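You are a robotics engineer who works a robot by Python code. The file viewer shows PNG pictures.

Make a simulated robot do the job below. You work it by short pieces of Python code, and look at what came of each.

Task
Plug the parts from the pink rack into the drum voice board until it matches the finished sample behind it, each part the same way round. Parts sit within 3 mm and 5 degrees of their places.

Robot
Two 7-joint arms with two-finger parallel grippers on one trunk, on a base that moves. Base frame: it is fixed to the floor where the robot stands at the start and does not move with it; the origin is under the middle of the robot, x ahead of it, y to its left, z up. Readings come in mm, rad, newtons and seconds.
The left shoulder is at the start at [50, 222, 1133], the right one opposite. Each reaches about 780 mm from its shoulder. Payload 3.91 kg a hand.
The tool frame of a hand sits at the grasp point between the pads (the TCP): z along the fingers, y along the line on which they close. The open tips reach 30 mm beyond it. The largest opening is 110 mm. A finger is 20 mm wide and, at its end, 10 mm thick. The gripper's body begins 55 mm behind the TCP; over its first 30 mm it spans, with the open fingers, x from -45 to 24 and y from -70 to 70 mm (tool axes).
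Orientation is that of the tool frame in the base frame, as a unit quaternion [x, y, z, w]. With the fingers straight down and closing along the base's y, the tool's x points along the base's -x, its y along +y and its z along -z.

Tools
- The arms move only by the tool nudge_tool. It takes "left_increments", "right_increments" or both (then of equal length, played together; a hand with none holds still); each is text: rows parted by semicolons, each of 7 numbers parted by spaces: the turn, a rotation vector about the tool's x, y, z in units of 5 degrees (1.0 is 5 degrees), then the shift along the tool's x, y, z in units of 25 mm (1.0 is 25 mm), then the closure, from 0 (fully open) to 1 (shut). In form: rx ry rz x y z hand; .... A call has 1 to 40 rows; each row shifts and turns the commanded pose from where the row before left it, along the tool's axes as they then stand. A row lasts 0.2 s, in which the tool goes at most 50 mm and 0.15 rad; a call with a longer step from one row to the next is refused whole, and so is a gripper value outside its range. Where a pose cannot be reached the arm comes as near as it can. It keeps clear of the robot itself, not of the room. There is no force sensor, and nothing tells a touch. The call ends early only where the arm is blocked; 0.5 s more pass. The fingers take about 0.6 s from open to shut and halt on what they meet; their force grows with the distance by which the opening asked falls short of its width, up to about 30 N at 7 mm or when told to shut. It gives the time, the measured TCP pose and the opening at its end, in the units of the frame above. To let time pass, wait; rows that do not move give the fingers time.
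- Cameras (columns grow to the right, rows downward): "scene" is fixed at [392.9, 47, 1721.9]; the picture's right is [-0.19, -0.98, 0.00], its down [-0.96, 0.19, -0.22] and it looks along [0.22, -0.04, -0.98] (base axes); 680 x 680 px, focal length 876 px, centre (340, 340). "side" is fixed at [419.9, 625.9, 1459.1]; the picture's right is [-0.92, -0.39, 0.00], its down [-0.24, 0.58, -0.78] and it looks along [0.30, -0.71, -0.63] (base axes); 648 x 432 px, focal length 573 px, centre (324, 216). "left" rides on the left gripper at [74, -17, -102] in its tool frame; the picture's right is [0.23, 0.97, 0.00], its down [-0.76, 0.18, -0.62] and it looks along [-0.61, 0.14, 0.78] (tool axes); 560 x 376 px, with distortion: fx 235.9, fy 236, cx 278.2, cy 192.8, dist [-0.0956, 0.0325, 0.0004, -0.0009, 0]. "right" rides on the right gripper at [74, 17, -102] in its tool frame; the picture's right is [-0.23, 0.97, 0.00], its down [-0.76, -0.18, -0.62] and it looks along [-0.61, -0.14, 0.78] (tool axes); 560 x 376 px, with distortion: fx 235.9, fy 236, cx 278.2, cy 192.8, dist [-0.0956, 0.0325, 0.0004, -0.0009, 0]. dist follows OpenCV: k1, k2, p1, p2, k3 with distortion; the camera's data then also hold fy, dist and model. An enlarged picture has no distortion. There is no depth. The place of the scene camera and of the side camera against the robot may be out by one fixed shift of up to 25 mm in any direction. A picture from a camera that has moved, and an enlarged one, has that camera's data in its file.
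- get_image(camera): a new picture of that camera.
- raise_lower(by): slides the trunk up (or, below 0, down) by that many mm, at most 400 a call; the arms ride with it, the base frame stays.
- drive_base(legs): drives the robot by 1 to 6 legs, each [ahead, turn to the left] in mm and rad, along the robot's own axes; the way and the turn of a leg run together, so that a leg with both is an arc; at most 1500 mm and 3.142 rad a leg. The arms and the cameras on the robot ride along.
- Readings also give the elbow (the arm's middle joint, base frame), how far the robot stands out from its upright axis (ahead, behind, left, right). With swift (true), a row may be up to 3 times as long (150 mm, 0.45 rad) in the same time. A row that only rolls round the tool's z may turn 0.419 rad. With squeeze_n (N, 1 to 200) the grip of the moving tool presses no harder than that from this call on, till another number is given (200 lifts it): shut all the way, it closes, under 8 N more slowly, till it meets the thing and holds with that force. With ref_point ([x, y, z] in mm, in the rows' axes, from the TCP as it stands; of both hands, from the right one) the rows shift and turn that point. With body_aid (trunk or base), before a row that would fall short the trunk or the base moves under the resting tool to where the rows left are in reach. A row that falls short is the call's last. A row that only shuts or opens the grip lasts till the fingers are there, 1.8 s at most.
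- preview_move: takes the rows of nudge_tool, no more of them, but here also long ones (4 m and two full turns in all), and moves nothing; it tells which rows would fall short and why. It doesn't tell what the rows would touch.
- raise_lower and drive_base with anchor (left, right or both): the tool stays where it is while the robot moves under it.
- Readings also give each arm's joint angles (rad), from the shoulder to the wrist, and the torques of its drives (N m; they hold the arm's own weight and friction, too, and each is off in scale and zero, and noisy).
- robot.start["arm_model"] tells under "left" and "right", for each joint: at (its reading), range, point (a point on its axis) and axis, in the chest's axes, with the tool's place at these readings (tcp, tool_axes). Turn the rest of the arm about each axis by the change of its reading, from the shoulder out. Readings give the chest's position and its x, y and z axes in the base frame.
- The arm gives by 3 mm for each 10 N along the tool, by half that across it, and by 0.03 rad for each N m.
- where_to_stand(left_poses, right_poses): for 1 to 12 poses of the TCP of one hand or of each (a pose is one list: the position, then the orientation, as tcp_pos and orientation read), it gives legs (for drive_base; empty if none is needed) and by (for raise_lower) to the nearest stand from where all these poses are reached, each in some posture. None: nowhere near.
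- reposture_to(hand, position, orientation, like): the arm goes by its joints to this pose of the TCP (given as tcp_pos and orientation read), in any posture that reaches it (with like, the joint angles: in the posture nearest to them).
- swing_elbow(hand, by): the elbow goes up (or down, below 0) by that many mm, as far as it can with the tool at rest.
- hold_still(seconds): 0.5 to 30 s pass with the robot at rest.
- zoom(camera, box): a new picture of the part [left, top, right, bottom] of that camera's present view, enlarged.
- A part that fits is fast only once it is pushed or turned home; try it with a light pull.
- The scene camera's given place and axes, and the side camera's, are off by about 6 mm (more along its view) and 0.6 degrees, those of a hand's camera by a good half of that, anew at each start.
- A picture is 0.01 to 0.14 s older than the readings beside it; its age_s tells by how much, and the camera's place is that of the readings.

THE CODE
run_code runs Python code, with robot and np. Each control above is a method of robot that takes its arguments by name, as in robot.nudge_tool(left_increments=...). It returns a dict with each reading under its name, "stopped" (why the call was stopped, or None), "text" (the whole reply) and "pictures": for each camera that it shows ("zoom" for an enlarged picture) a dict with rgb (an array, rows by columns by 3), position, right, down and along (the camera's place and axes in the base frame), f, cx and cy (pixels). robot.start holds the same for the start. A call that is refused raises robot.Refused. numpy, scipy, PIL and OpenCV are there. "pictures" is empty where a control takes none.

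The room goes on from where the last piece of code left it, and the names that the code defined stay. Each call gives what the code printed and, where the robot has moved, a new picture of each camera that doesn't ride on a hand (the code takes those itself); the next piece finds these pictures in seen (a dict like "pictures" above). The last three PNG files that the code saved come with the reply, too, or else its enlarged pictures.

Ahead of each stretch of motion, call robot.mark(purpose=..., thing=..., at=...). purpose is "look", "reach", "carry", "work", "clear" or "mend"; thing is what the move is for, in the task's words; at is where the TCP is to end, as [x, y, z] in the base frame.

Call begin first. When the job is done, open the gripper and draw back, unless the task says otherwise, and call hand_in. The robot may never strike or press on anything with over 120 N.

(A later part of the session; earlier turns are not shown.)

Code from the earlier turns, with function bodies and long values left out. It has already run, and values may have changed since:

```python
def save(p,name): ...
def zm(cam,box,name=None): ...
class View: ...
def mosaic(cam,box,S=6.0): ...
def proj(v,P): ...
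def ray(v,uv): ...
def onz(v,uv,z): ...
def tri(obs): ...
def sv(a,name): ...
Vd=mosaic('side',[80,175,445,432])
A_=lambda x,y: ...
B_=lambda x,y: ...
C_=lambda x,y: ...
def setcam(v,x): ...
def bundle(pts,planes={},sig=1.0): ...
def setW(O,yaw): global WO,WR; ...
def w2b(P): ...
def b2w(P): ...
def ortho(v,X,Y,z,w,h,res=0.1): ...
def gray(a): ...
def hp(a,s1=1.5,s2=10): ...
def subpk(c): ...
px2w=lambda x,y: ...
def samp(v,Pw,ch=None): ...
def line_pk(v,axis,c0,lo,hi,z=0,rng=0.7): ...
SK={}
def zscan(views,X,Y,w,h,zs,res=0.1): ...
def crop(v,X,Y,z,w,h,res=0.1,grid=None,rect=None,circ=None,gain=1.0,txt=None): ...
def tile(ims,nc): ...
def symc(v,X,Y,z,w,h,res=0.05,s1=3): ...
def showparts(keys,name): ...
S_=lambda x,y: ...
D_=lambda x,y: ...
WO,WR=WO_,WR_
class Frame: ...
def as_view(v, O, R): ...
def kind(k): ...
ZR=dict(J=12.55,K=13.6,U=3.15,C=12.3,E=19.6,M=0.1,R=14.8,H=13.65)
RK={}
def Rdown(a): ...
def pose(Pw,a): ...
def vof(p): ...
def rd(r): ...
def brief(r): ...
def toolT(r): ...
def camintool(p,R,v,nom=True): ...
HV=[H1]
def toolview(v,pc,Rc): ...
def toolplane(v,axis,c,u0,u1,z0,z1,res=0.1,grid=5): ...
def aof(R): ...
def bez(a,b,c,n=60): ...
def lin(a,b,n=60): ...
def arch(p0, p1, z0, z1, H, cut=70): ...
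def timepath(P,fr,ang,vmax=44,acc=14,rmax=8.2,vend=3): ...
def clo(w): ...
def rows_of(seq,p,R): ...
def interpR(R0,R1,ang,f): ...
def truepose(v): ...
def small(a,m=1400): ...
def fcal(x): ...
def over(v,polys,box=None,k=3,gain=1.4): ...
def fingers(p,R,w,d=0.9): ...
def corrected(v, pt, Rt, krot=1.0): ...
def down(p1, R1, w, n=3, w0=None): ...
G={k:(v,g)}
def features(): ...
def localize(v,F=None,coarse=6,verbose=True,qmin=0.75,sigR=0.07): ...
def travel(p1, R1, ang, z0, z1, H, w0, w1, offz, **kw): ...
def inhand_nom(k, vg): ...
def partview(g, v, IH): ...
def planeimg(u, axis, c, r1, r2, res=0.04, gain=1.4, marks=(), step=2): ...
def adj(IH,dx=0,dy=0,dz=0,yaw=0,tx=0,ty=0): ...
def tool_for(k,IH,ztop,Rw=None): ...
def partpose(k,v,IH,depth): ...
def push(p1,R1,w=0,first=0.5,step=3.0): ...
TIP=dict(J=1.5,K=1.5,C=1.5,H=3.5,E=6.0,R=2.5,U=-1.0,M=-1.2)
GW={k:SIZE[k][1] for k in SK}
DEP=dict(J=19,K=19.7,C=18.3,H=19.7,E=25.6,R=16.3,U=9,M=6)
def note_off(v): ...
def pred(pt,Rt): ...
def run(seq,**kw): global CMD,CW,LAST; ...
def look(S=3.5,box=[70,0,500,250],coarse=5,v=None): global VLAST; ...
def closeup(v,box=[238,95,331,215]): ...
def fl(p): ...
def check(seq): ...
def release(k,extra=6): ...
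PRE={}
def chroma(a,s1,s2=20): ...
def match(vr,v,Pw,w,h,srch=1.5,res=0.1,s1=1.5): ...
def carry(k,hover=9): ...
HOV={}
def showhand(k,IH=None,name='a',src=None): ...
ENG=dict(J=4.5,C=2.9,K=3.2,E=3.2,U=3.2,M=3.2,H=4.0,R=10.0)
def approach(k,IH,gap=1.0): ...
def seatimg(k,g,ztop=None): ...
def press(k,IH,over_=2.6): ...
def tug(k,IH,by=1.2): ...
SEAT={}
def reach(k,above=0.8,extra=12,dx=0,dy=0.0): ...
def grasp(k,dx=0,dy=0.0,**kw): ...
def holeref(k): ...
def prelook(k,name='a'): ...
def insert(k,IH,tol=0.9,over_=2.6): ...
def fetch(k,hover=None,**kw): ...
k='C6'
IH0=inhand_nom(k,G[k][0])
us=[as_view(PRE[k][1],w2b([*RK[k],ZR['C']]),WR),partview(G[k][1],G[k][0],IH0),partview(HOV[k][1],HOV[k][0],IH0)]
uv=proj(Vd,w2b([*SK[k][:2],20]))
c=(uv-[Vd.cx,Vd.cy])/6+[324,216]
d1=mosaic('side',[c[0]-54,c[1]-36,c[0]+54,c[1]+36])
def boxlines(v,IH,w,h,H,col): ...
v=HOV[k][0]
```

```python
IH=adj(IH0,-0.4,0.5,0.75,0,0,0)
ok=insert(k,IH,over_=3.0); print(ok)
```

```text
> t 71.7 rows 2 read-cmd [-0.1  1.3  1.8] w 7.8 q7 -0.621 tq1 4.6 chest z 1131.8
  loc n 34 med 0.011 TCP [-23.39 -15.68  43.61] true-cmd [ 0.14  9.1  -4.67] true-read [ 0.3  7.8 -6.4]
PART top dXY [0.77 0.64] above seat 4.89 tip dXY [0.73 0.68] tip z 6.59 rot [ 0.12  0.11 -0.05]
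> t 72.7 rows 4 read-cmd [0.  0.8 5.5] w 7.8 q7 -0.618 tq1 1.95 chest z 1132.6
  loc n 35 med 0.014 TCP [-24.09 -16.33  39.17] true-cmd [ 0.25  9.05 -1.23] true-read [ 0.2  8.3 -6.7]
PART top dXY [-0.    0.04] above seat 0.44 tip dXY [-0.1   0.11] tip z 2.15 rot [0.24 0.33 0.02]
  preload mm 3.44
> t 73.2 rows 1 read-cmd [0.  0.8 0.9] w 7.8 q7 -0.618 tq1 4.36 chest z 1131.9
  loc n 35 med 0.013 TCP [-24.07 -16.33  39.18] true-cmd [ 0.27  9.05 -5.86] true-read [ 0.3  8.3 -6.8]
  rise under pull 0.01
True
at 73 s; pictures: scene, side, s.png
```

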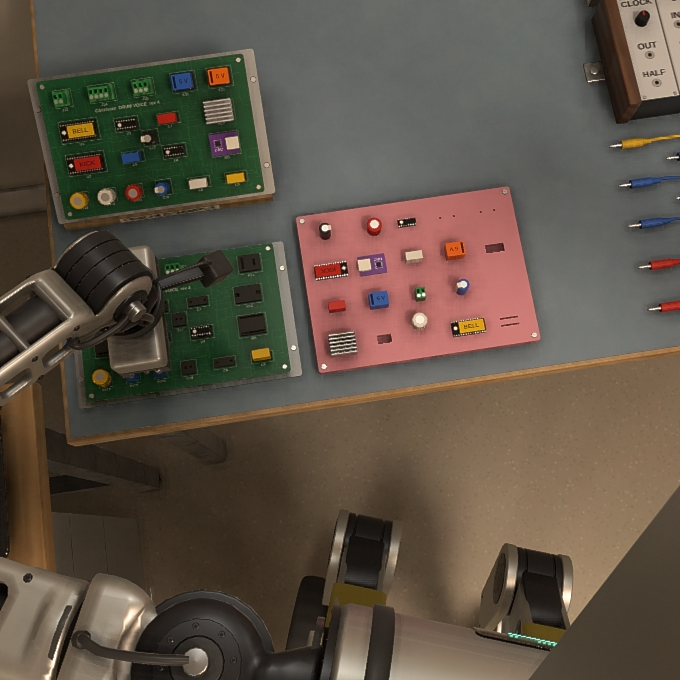

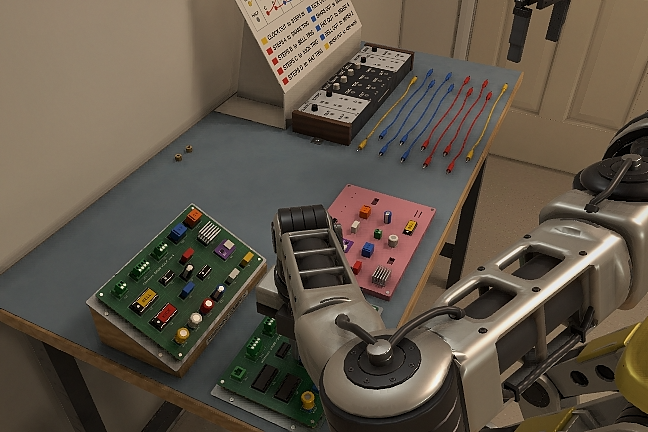

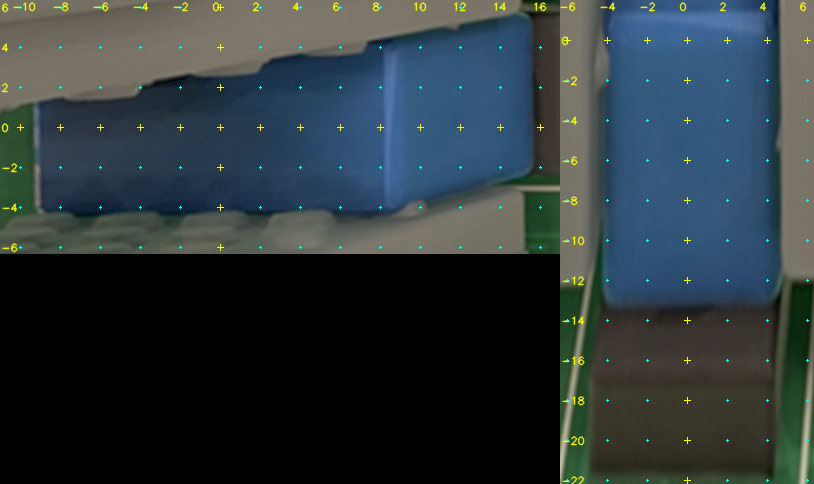

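```python
release('C6')
k='K11'; fetch(k,hover=9)
```

```text
> t 73.8 rows 1 read-cmd [0.5 1.9 0.2] w 15.1 q7 -0.621 tq1 4.99 chest z 1132.1
> t 77.0 rows 14 read-cmd [-0.3  0.8  0.4] w 26.9 q7 -0.129 tq1 13.42 chest z 1131.9
  loc n 11 med 0.052 TCP [303.79  31.84  33.96] true-cmd [ 3.82  9.23 -5.28] true-read [ 4.2  8.4 -5.7]
  miss [-0.24  0.64  1.16]
> t 77.7 rows 2 read-cmd [0.5 1.  1.9] w 13.8 q7 -0.131 tq1 12.27 chest z 1132.0
  loc n 11 med 0.047 TCP [304.37  32.04  32.81] true-cmd [ 4.16 10.07 -4.47] true-read [ 3.6  9.1 -6.3]
  miss [0.34 0.84 0.81]
> t 83.4 rows 26 read-cmd [0.  2.6 0.5] w 13.7 q7 2.649 tq1 9.52 chest z 1135.6
  loc n 16 med 0.021 TCP [81.27 52.48 48.41] true-cmd [ 0.76  9.74 -5.65] true-read [ 0.7  7.1 -6.1]
  miss [ 0.63  0.93 -0.1 ]
hole 1.0
at 83 s; pictures: scene, side, a.png
```

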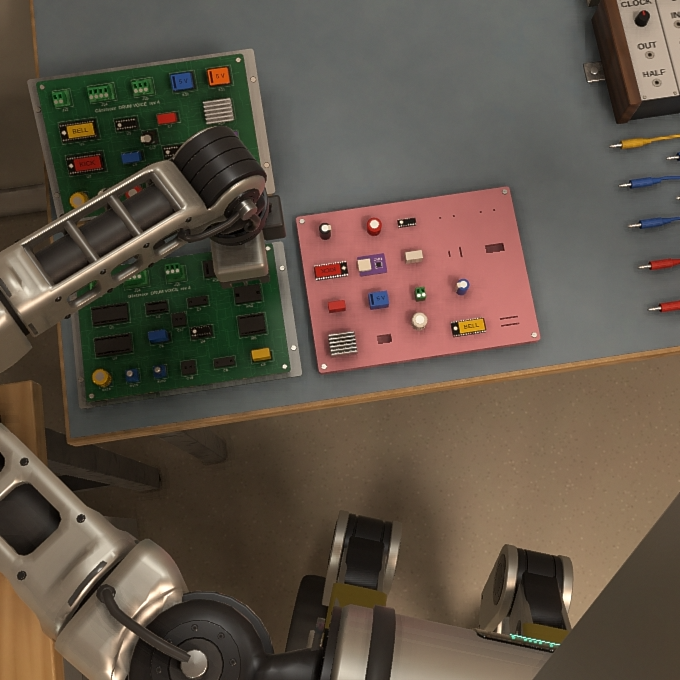

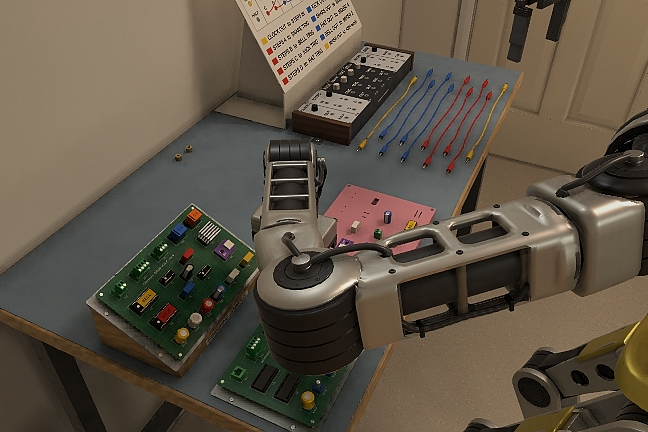

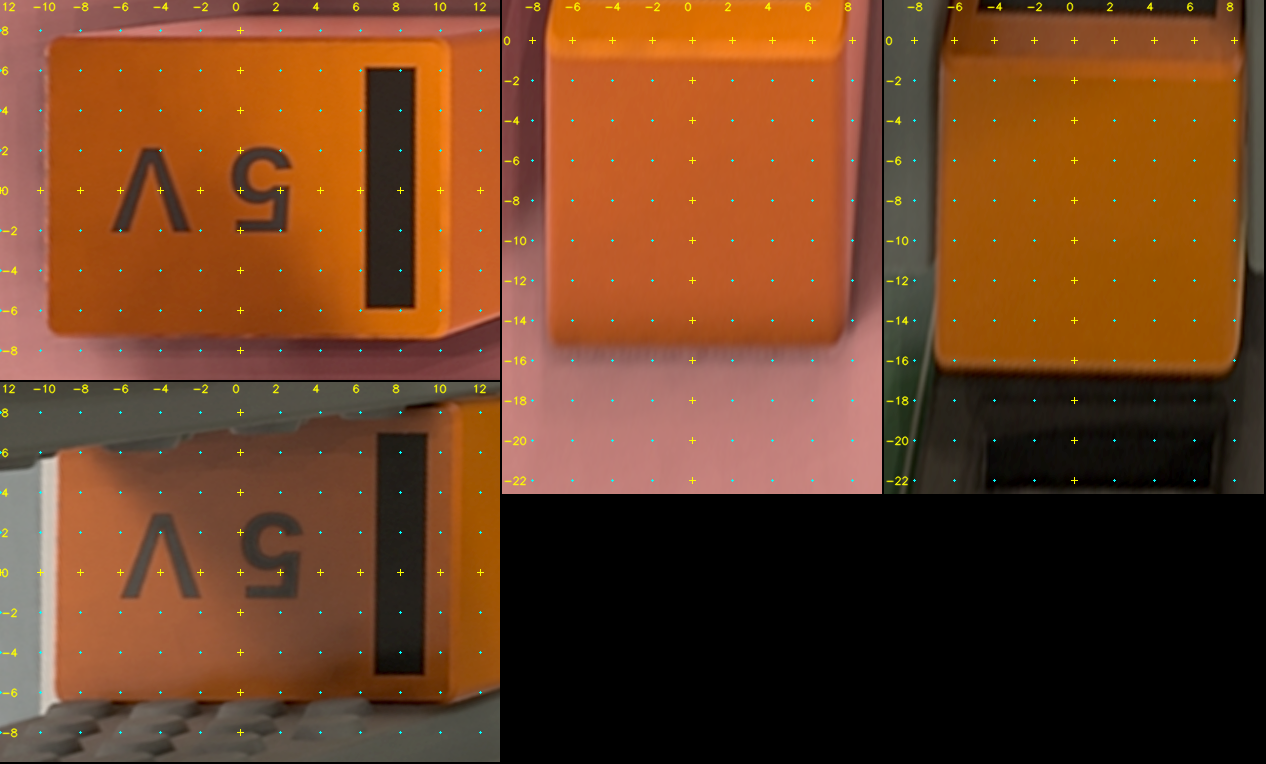

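```python
ENG['K']=3.8
def insert(k,IH,over_=3.0):
    top,tip=approach(k,IH)
    if np.abs(tip[:2]-SK[k][:2]).max()>1.6: print('far off'); return False
    e=press(k,IH,over_)
    if e<0.7:
        rise=tug(k,IH); sv(seatimg(k,SEAT[k][1]),'s'); return rise<0.25
    sv(seatimg(k,closeup(HV[-1])),'s'); return False
IH=adj(inhand_nom(k,G[k][0]),0.42,0.85,-0.15,-0.5,-1,-0.8)
ok=insert(k,IH); print(ok)
```

```text
> t 84.2 rows 2 read-cmd [0.1 0.4 1.4] w 13.7 q7 2.648 tq1 9.34 chest z 1135.5
  loc n 17 med 0.030 TCP [80.8  51.91 44.56] true-cmd [ 0.77  8.91 -5.54] true-read [ 0.7  8.5 -6.9]
PART top dXY [-0.1  -0.74] above seat 4.90 tip dXY [-0.21 -0.65] tip z 5.50 rot [ 0.28  0.33 -0.03]
> t 85.2 rows 4 read-cmd [-0.2  0.6  4.1] w 13.7 q7 2.642 tq1 7.01 chest z 1135.7
  loc n 15 med 0.030 TCP [81.09 52.69 39.38] true-cmd [ 1.08  8.85 -2.82] true-read [ 1.3  8.2 -6.9]
PART top dXY [0.11 0.05] above seat -0.28 tip dXY [-0.08  0.15] tip z 0.32 rot [ 0.3   0.56 -0.03]
  preload mm 2.73
> t 85.7 rows 1 read-cmd [-0.3  0.7  0.1] w 13.7 q7 2.646 tq1 9.64 chest z 1135.3
  loc n 16 med 0.033 TCP [80.96 52.74 39.4 ] true-cmd [ 0.94  8.91 -6.72] true-read [ 1.2  8.2 -6.8]
  rise under pull 0.03
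True
at 86 s; pictures: scene, side, s.png
```

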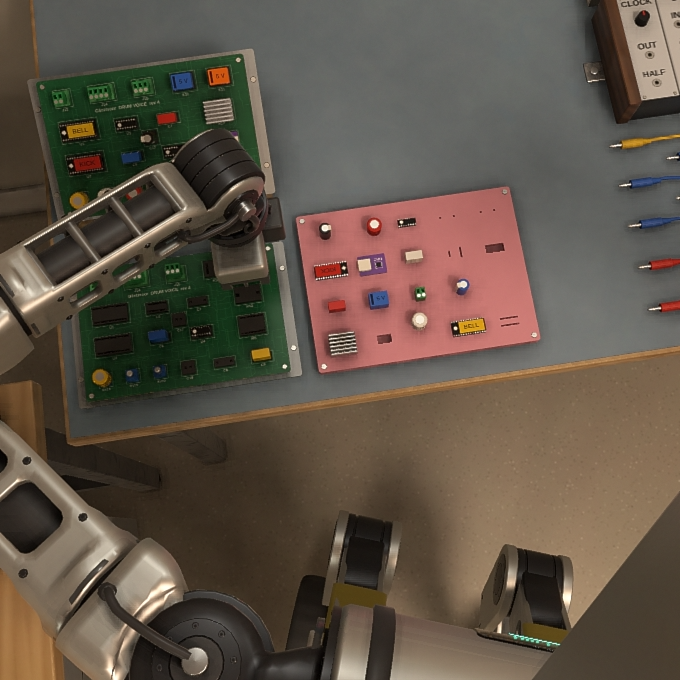

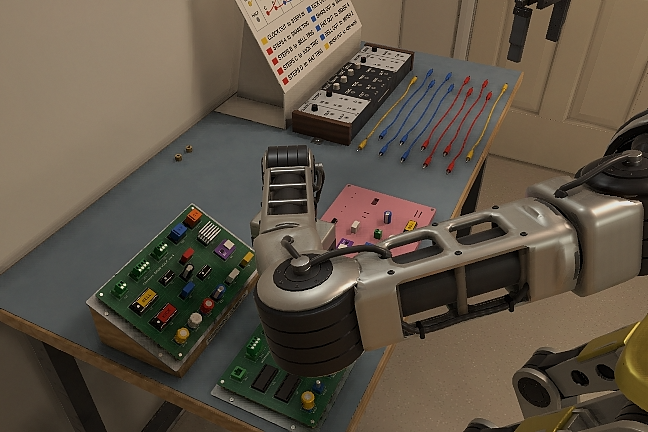

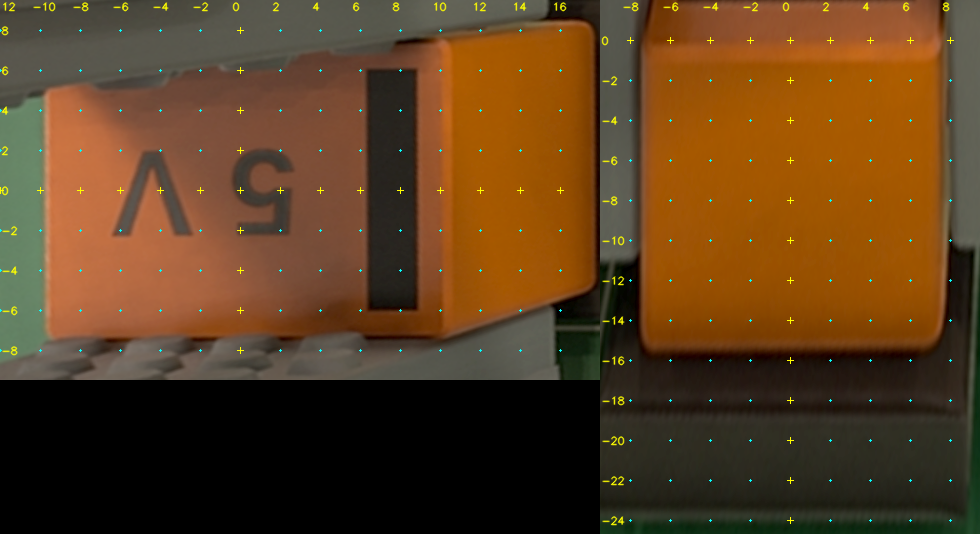

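```python
release('K11')
k='C16'; fetch(k,hover=8.5)
```

```text
> t 86.2 rows 1 read-cmd [0.2 0.3 1. ] w 20.9 q7 2.646 tq1 9.48 chest z 1135.6
> t 91.8 rows 26 read-cmd [2.2 1.2 0.6] w 23.9 q7 0.021 tq1 12.67 chest z 1133.6
  loc n 9 med 0.082 TCP [304.93 -11.16  37.8 ] true-cmd [ 4.75  8.92 -5.26] true-read [ 2.6  7.7 -5.9]
  miss [0.9  0.09 1.  ]
> t 92.5 rows 2 read-cmd [1.8 0.6 0.7] w 11.3 q7 0.021 tq1 12.33 chest z 1133.6
  loc n 9 med 0.050 TCP [303.56 -11.31  36.37] true-cmd [ 4.28  8.86 -4.89] true-read [ 2.5  8.2 -5.6]
  miss [-0.47 -0.06  0.37]
> t 95.5 rows 13 read-cmd [0.1 1.5 1. ] w 11.3 q7 -0.48 tq1 4.54 chest z 1133.1
  loc n 38 med 0.016 TCP [  1.54 -52.13  51.16] true-cmd [ 0.21  8.71 -5.94] true-read [ 0.1  7.3 -6.9]
  miss [-0.07  0.54 -0.36]
hole 1.0
at 96 s; pictures: scene, side, a.png
```

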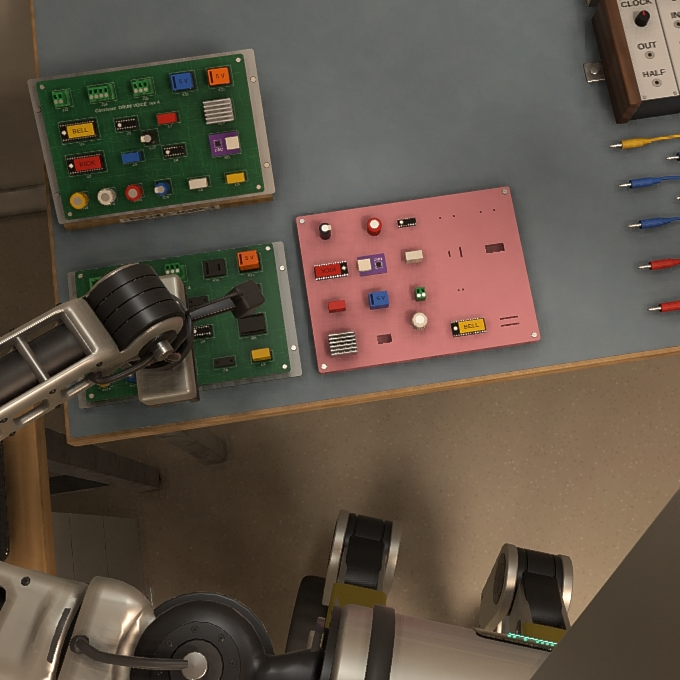

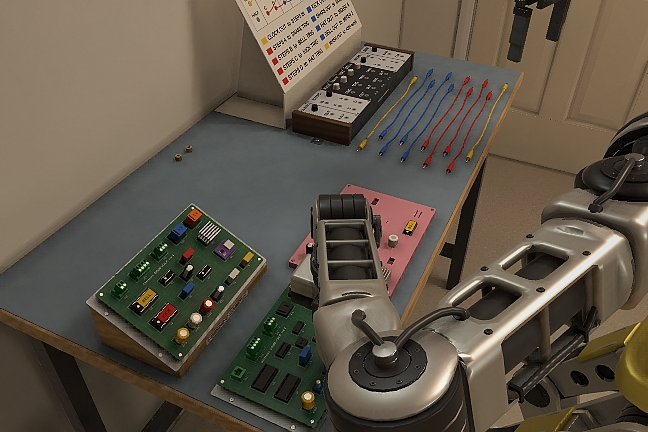

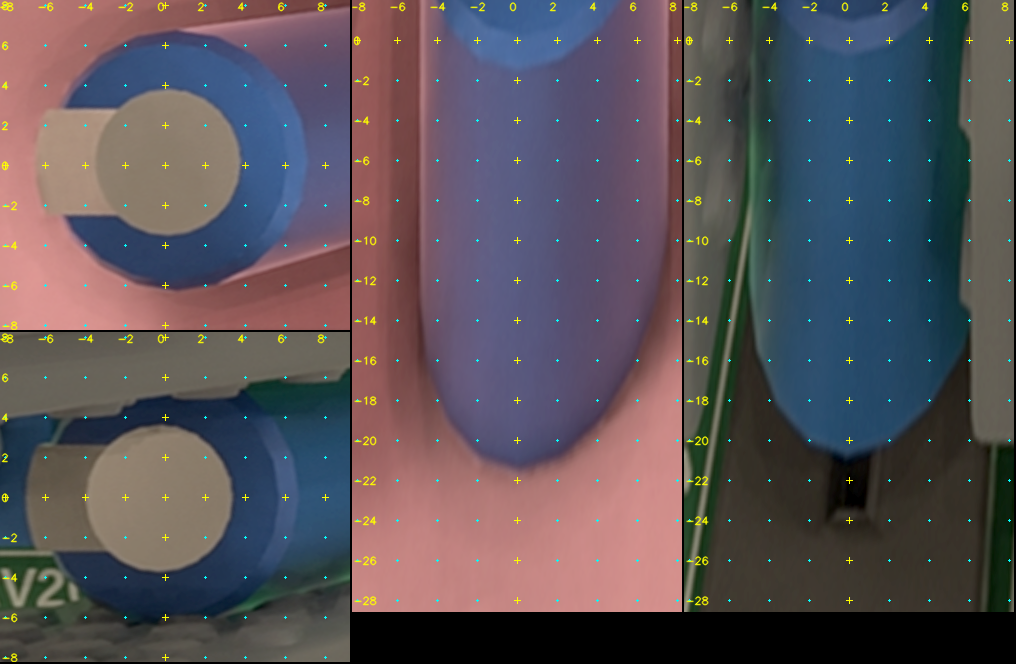

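```python
DEP['E']=25; ENG['E']=3.5
IH=adj(inhand_nom(k,G[k][0]),-0.2,-0.08,0.2,0,0,-0.4)
ok=insert(k,IH); print(ok)
```

```text
> t 96.2 rows 2 read-cmd [-0.3  1.1  0.4] w 11.3 q7 -0.466 tq1 4.39 chest z 1133.1
  loc n 36 med 0.015 TCP [  2.72 -53.49  47.52] true-cmd [ 1.    7.8  -5.75] true-read [ 1.3  6.7 -6.1]
PART top dXY [ 0.8  -0.86] above seat 4.70 tip dXY [ 0.8 -0.8] tip z 5.95 rot [ 0.14 -0.02 -0.  ]
> t 97.3 rows 4 read-cmd [0.9 1.2 3.9] w 11.3 q7 -0.468 tq1 3.6 chest z 1132.6
  loc n 35 med 0.015 TCP [  2.01 -52.65  43.03] true-cmd [ 1.09  7.73 -2.54] true-read [ 0.2  6.5 -6.4]
PART top dXY [ 0.1  -0.01] above seat 0.21 tip dXY [0.11 0.07] tip z 1.46 rot [ 0.2  -0.03  0.03]
  preload mm 3.21
> t 97.7 rows 1 read-cmd [ 0.7  1.3 -0.5] w 11.3 q7 -0.473 tq1 5.11 chest z 1133.2
  loc n 34 med 0.013 TCP [  1.92 -52.51  43.05] true-cmd [ 1.    7.88 -6.93] true-read [ 0.3  6.6 -6.4]
  rise under pull 0.02
True
at 98 s; pictures: scene, side, s.png
```

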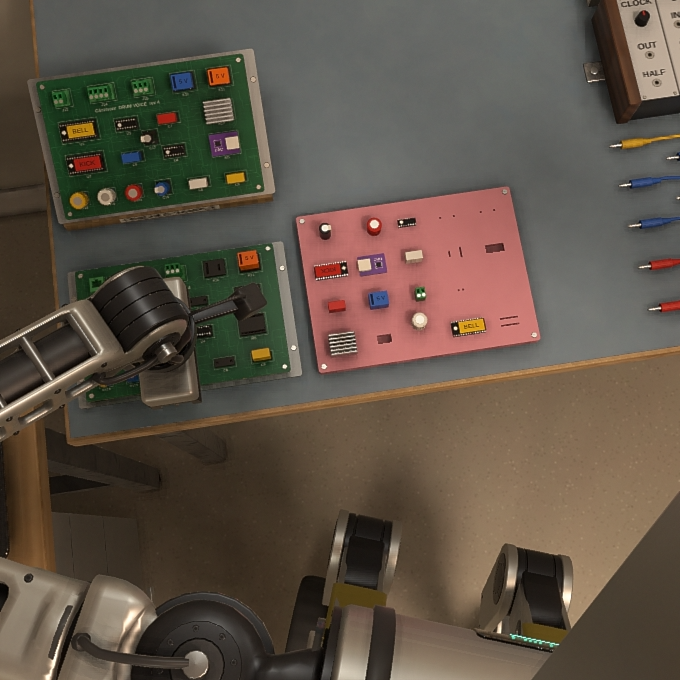

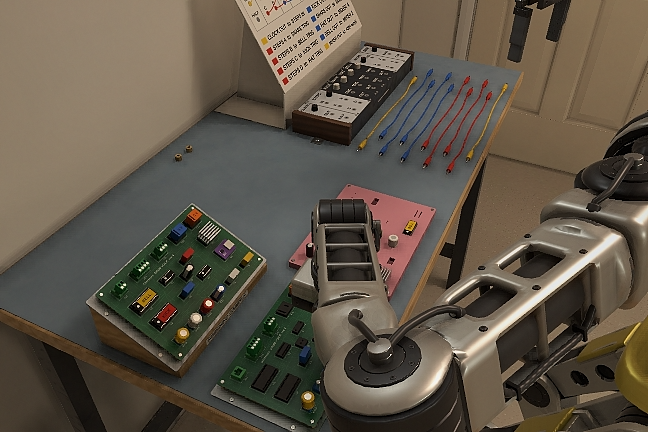

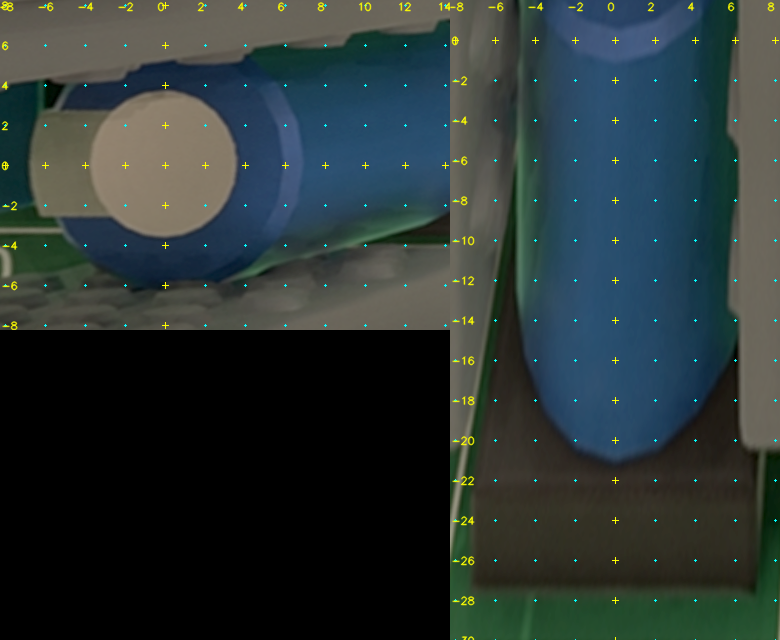

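```python
release('C16')
k='U1'; fetch(k,hover=8,above=1.2)
```

```text
> t 98.2 rows 1 read-cmd [-0.   0.1  0.2] w 18.3 q7 -0.471 tq1 4.2 chest z 1133.4
> t 101.3 rows 13 read-cmd [0.6 0.3 0.9] w 27.4 q7 0.166 tq1 11.43 chest z 1133.5
  loc n 10 med 0.056 TCP [304.99 -54.77  32.58] true-cmd [ 4.82  7.88 -5.25] true-read [ 4.2  7.5 -6.2]
  miss [ 0.96 -1.07  0.88]
> t 101.9 rows 2 read-cmd [0.2 1.7 2.1] w 14.9 q7 0.164 tq1 11.64 chest z 1133.5
  loc n 8 med 0.086 TCP [303.55 -53.84  29.96] true-cmd [ 4.34  7.73 -5.8 ] true-read [ 4.2  6.  -7.9]
  miss [-0.48 -0.14 -0.54]
> t 105.2 rows 15 read-cmd [0.5 1.  0.3] w 14.9 q7 -0.853 tq1 5.74 chest z 1133.5
  loc n 26 med 0.021 TCP [-74.12  19.22  44.41] true-cmd [ 0.01  9.1  -5.66] true-read [-0.5  8.1 -5.9]
  miss [0.94 1.26 0.  ]
hole 1.0
at 105 s; pictures: scene, side, a.png
```

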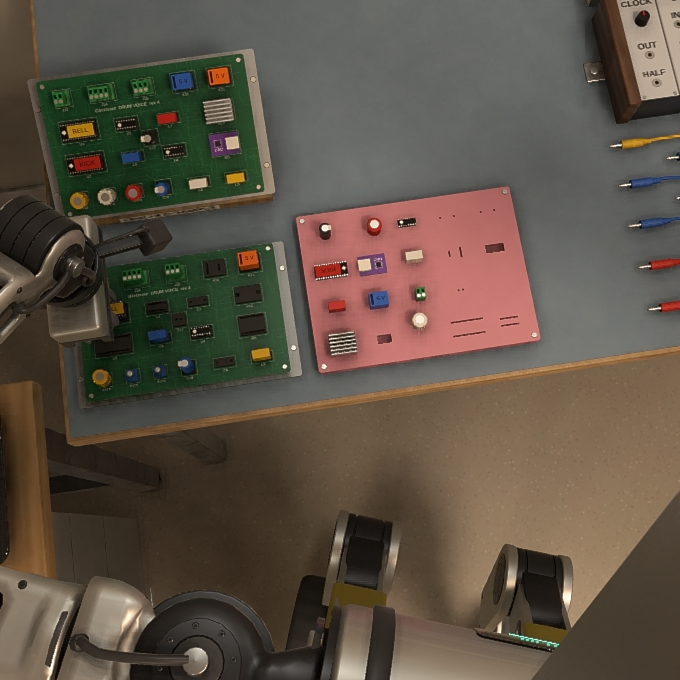

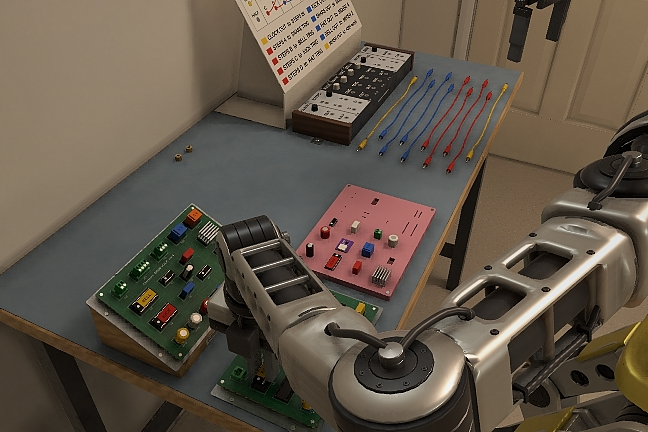

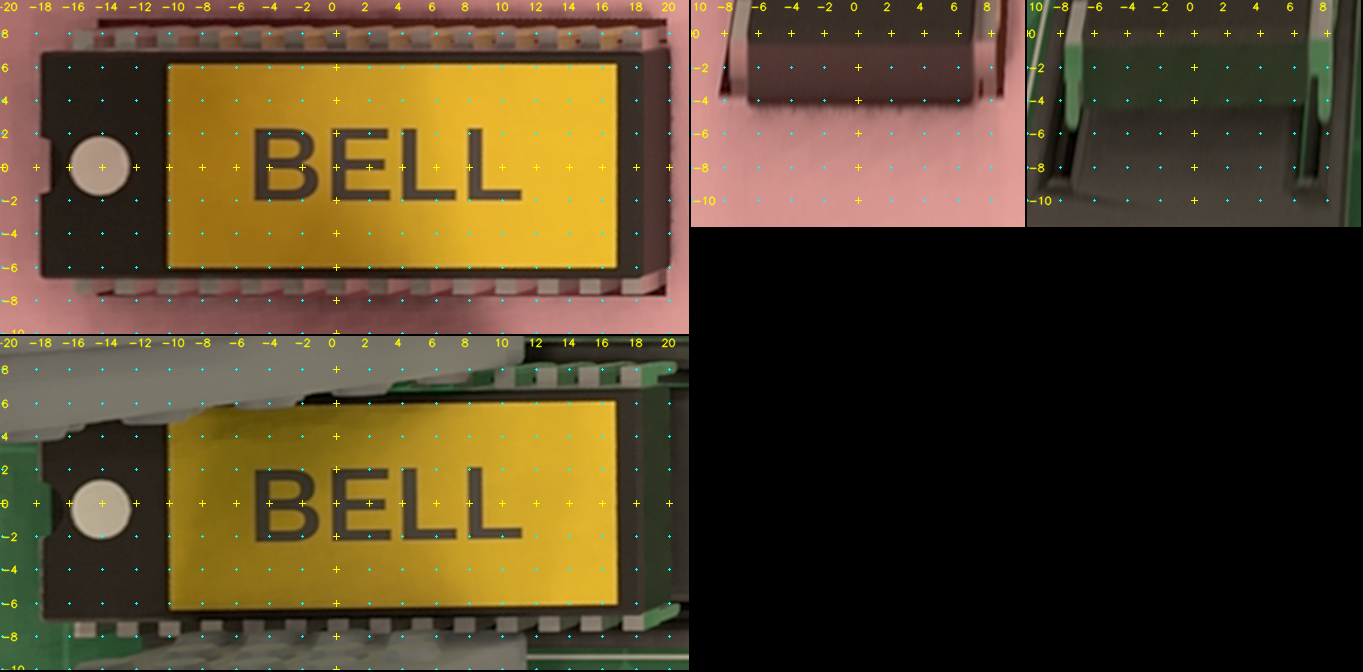

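```python
IH=adj(inhand_nom(k,G[k][0]),0.08,-0.2,0,0.75,0,0)
ok=insert(k,IH,3.4); print(ok)
```

```text
> t 105.9 rows 2 read-cmd [0.7 0.8 0.1] w 14.9 q7 -0.862 tq1 5.12 chest z 1133.5
  loc n 26 med 0.021 TCP [-74.93  17.79  40.49] true-cmd [ 0.22  8.72 -6.18] true-read [-0.5  7.9 -6.3]
PART top dXY [ 0.24 -0.4 ] above seat 4.08 tip dXY [ 0.26 -0.4 ] tip z 5.08 rot [-0.04 -0.09  0.26]
> t 107.0 rows 4 read-cmd [1.2 1.8 3.8] w 14.9 q7 -0.862 tq1 2.7 chest z 1134.7
  loc n 26 med 0.022 TCP [-75.21  18.2   36.61] true-cmd [ 0.15  8.75 -2.57] true-read [-1.   6.9 -6.3]
PART top dXY [-0.06  0.11] above seat 0.21 tip dXY [-0.06  0.13] tip z 1.21 rot [ 0.16 -0.02  0.26]
  preload mm 3.61
> t 107.5 rows 1 read-cmd [ 1.2  1.8 -1. ] w 14.9 q7 -0.862 tq1 5.74 chest z 1133.3
  loc n 26 med 0.023 TCP [-75.23  18.26  36.62] true-cmd [ 0.13  8.82 -7.37] true-read [-1.   7.  -6.3]
  rise under pull 0.01
True
at 107 s; pictures: scene, side, s.png
```

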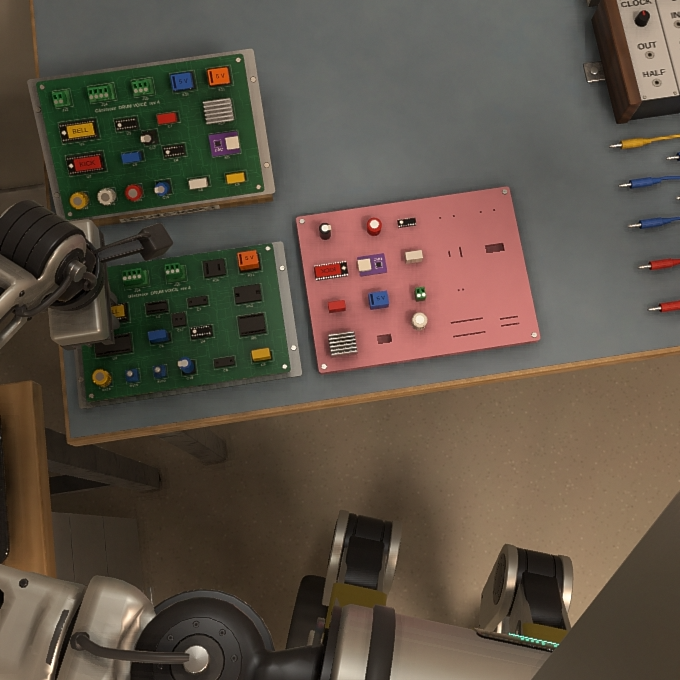

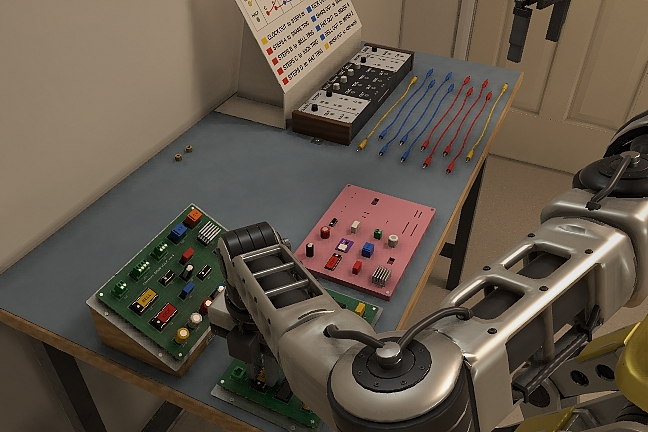

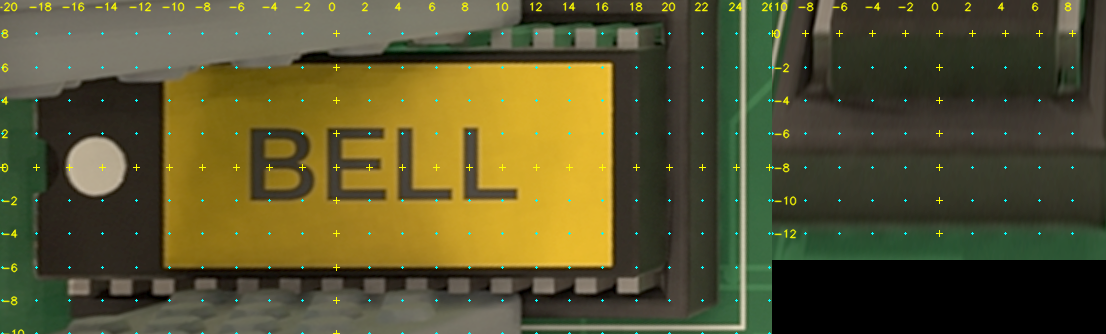

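```python
release('U1'); TIP['U']=0.6
k='U3'; fetch(k,hover=8,above=1.0)
```

```text
> t 108.0 rows 1 read-cmd [0.8 0.8 0.6] w 21.4 q7 -0.862 tq1 5.77 chest z 1133.6
> t 111.2 rows 14 read-cmd [0.1 1.3 1.1] w 20.7 q7 -0.304 tq1 13.53 chest z 1130.2
  loc n 9 med 0.097 TCP [257.39  75.58  32.21] true-cmd [ 2.48 10.51 -5.54] true-read [ 2.3  9.2 -6.6]
  miss [-1.18  1.93  0.61]
> t 111.9 rows 2 read-cmd [0.2 1.1 0.9] w 7.1 q7 -0.286 tq1 12.82 chest z 1130.2
  loc n 7 med 0.061 TCP [258.72  73.38  31.2 ] true-cmd [ 2.63 10.24 -4.94] true-read [ 2.5  9.2 -5.9]
  miss [ 0.15 -0.27  0.6 ]
> t 114.6 rows 12 read-cmd [0.5 1.7 0.3] w 7.1 q7 -0.696 tq1 6.43 chest z 1130.3
  loc n 25 med 0.016 TCP [-23.62  19.44  47.35] true-cmd [ 0.29  9.91 -4.08] true-read [-0.2  8.2 -4.4]
  miss [0.39 1.63 1.7 ]
hole 1.0
at 115 s; pictures: scene, side, a.png
```

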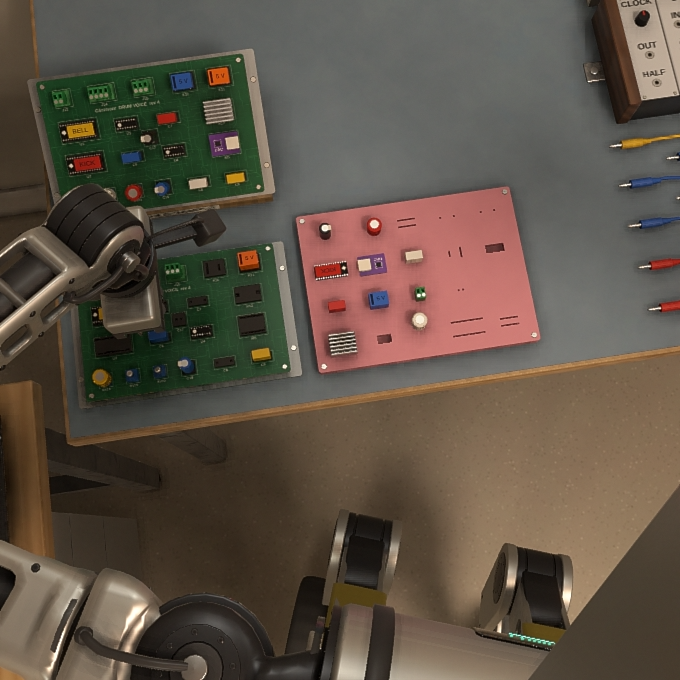

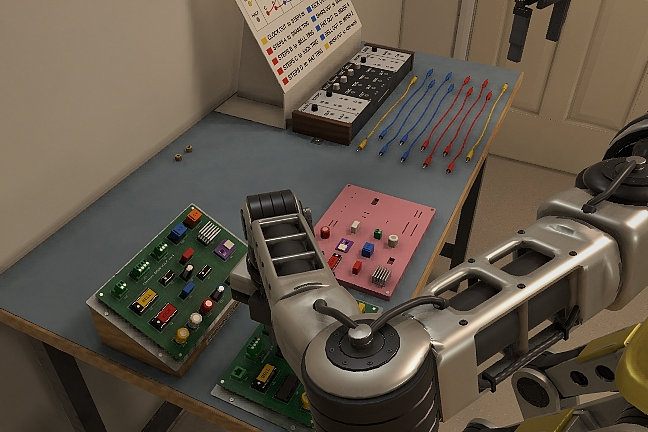

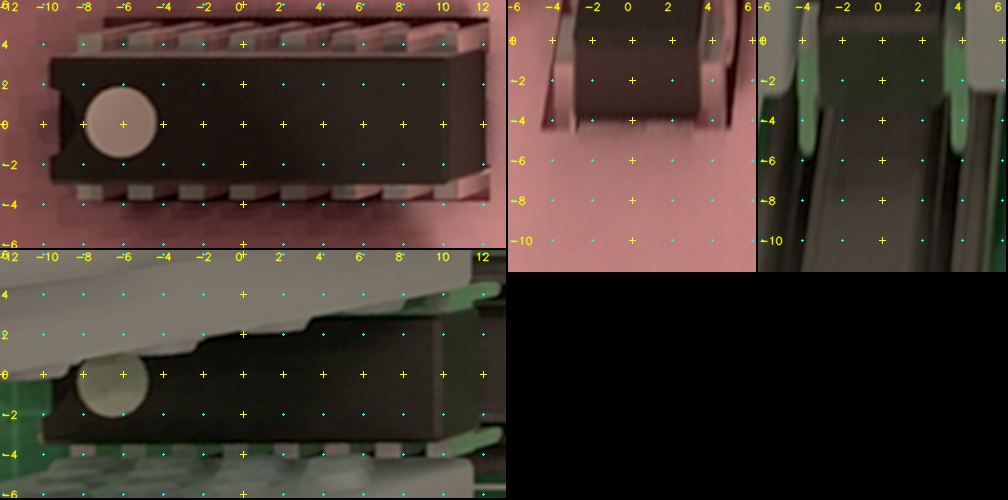

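```python
IH=adj(inhand_nom(k,G[k][0]),-0.05,-0.3,0.55,0,0,0)
ok=insert(k,IH,3.4); print(ok)
```

```text
> t 115.3 rows 2 read-cmd [-0.1  2.   0.9] w 7.1 q7 -0.688 tq1 5.8 chest z 1130.3
  loc n 26 med 0.016 TCP [-23.7   17.78  40.18] true-cmd [ 0.55  9.57 -5.6 ] true-read [ 0.6  7.5 -6.5]
PART top dXY [ 0.33 -0.21] above seat 3.08 tip dXY [ 0.36 -0.17] tip z 4.08 rot [ 0.26 -0.15  0.02]
> t 116.5 rows 4 read-cmd [0.8 1.8 5.7] w 7.1 q7 -0.689 tq1 3.9 chest z 1130.1
  loc n 26 med 0.018 TCP [-24.05  18.08  37.26] true-cmd [ 0.46  9.54 -2.04] true-read [-0.3  7.7 -7.7]
PART top dXY [-0.02  0.12] above seat 0.16 tip dXY [0.01 0.17] tip z 1.16 rot [ 0.33 -0.15  0.03]
  preload mm 3.56
> t 117.0 rows 1 read-cmd [0.9 1.8 1. ] w 7.1 q7 -0.689 tq1 6.9 chest z 1129.4
  loc n 26 med 0.020 TCP [-24.    18.07  37.37] true-cmd [ 0.51  9.53 -6.69] true-read [-0.4  7.7 -7.7]
  rise under pull 0.11
True
at 117 s; pictures: scene, side, s.png
```

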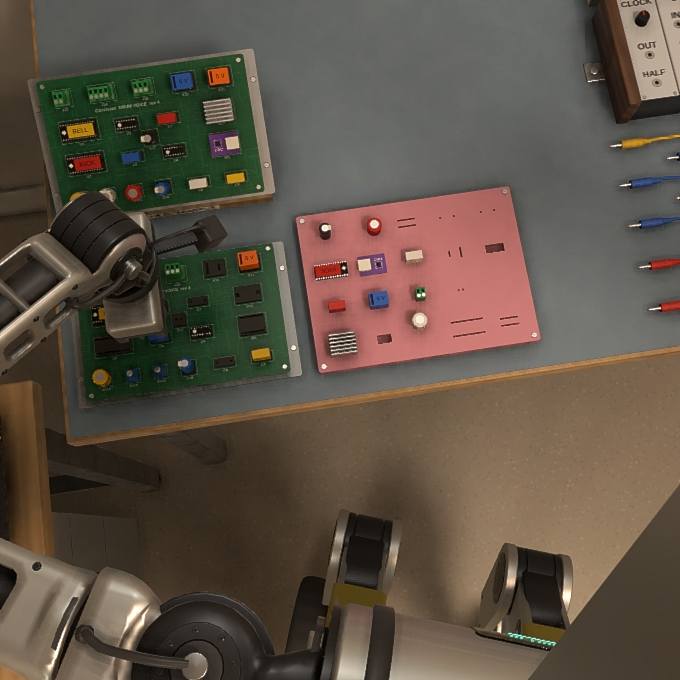

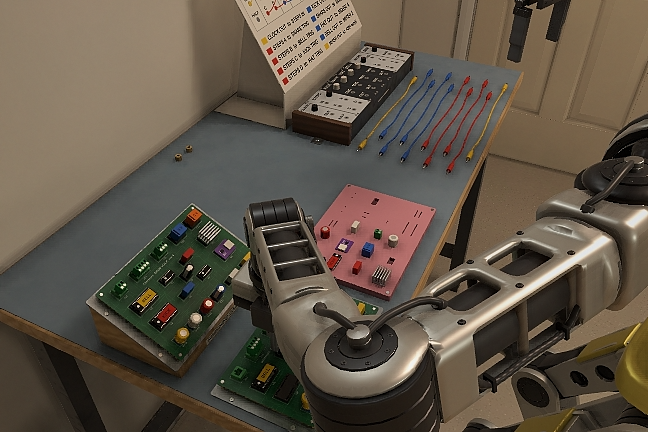

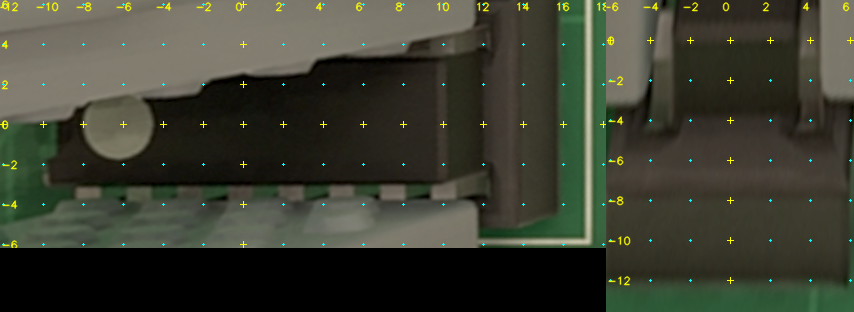

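```python
release('U3')
k='C8'; fetch(k)
```

```text
> t 117.6 rows 1 read-cmd [-1.   2.2  1.1] w 14.2 q7 -0.691 tq1 6.72 chest z 1129.7
> t 120.6 rows 13 read-cmd [0.3 0.1 0.7] w 20.3 q7 -0.14 tq1 12.42 chest z 1129.9
  loc n 10 med 0.033 TCP [258.43  30.56  31.94] true-cmd [ 3.26  8.39 -6.77] true-read [ 3.   8.3 -7.5]
  miss [-0.14 -0.64 -0.86]
> t 121.3 rows 2 read-cmd [1.4 0.9 1.6] w 7.8 q7 -0.157 tq1 12.49 chest z 1129.9
  loc n 10 med 0.035 TCP [258.13  31.75  32.07] true-cmd [ 2.81  8.94 -6.7 ] true-read [ 1.4  8.1 -8.3]
  miss [-0.44  0.55  0.07]
> t 123.8 rows 11 read-cmd [-0.8 -0.4  1.2] w 7.8 q7 -0.346 tq1 6.16 chest z 1129.6
  loc n 34 med 0.015 TCP [ 39.29 -52.67  46.64] true-cmd [ 0.14  7.89 -5.05] true-read [ 0.9  8.3 -6.2]
  miss [-0.73 -0.62  0.57]
hole 1.0
at 124 s; pictures: scene, side, a.png
```

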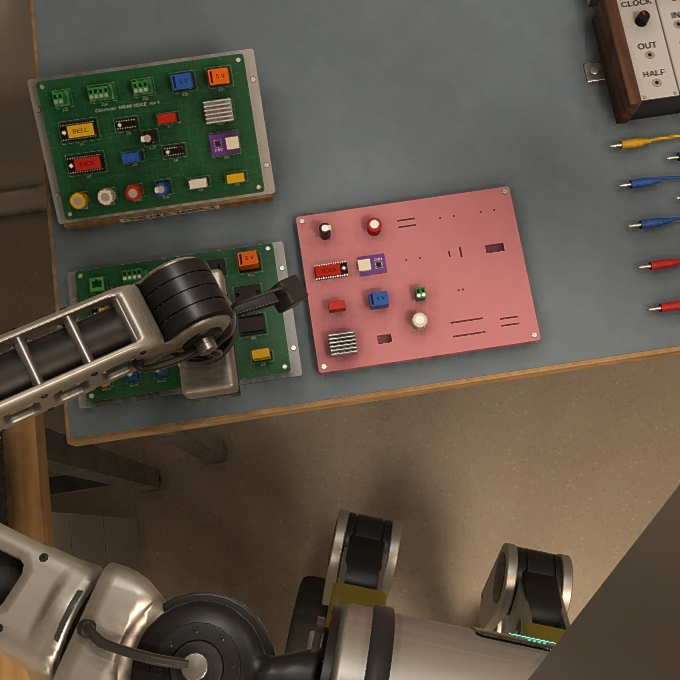

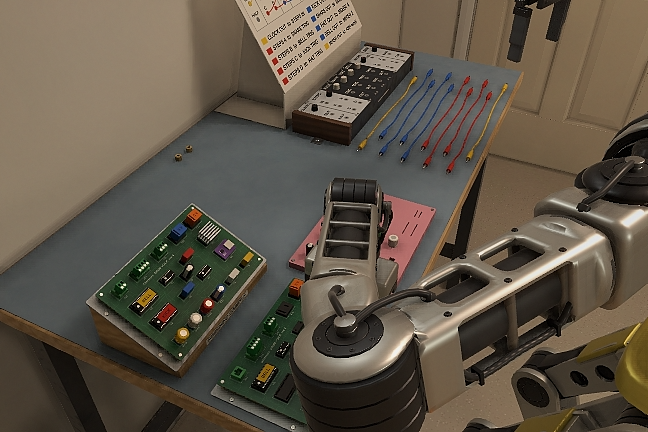

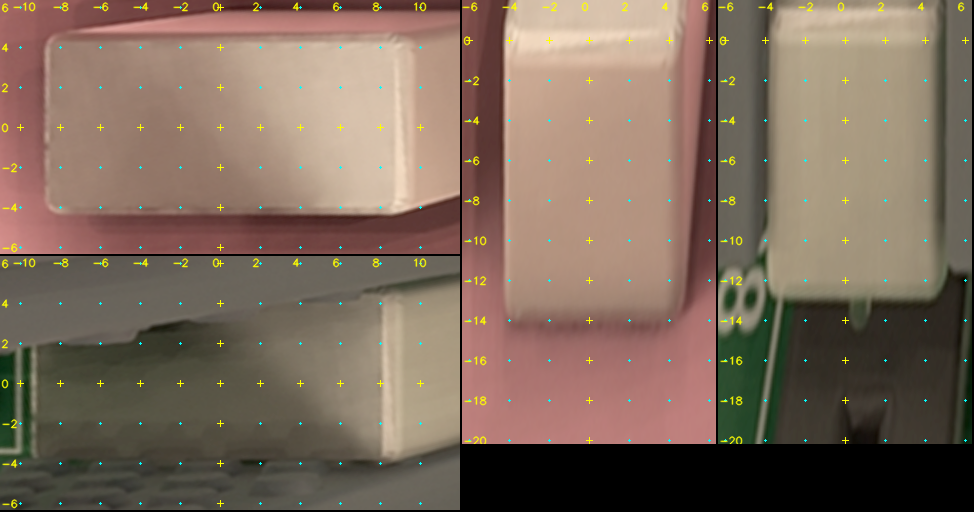

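```python
IH=adj(inhand_nom(k,G[k][0]),-0.33,0.47,0.15,-0.3,0,-0.2)
ok=insert(k,IH); print(ok)
```

```text
> t 124.5 rows 2 read-cmd [0.2 1.1 1.9] w 7.8 q7 -0.342 tq1 5.78 chest z 1129.6
  loc n 29 med 0.014 TCP [ 40.65 -51.7   42.18] true-cmd [ 0.38  8.71 -5.29] true-read [ 0.2  7.6 -7.2]
PART top dXY [0.3  0.83] above seat 3.66 tip dXY [0.35 0.85] tip z 5.36 rot [ 0.05 -0.18 -0.22]
> t 125.5 rows 4 read-cmd [-1.3  1.9  3.5] w 7.8 q7 -0.332 tq1 2.77 chest z 1131.0
  loc n 29 med 0.013 TCP [ 40.39 -52.46  38.74] true-cmd [ 0.35  8.77 -2.07] true-read [ 1.7  6.8 -5.6]
PART top dXY [-0.01  0.12] above seat 0.23 tip dXY [-0.01  0.17] tip z 1.93 rot [ 0.18 -0.03 -0.22]
  preload mm 3.23
> t 126.0 rows 1 read-cmd [-1.4  2.  -0.9] w 7.8 q7 -0.333 tq1 5.5 chest z 1130.6
  loc n 29 med 0.013 TCP [ 40.4  -52.39  38.73] true-cmd [ 0.36  8.84 -6.5 ] true-read [ 1.7  6.8 -5.6]
  rise under pull -0.01
True
at 126 s; pictures: scene, side, s.png
```

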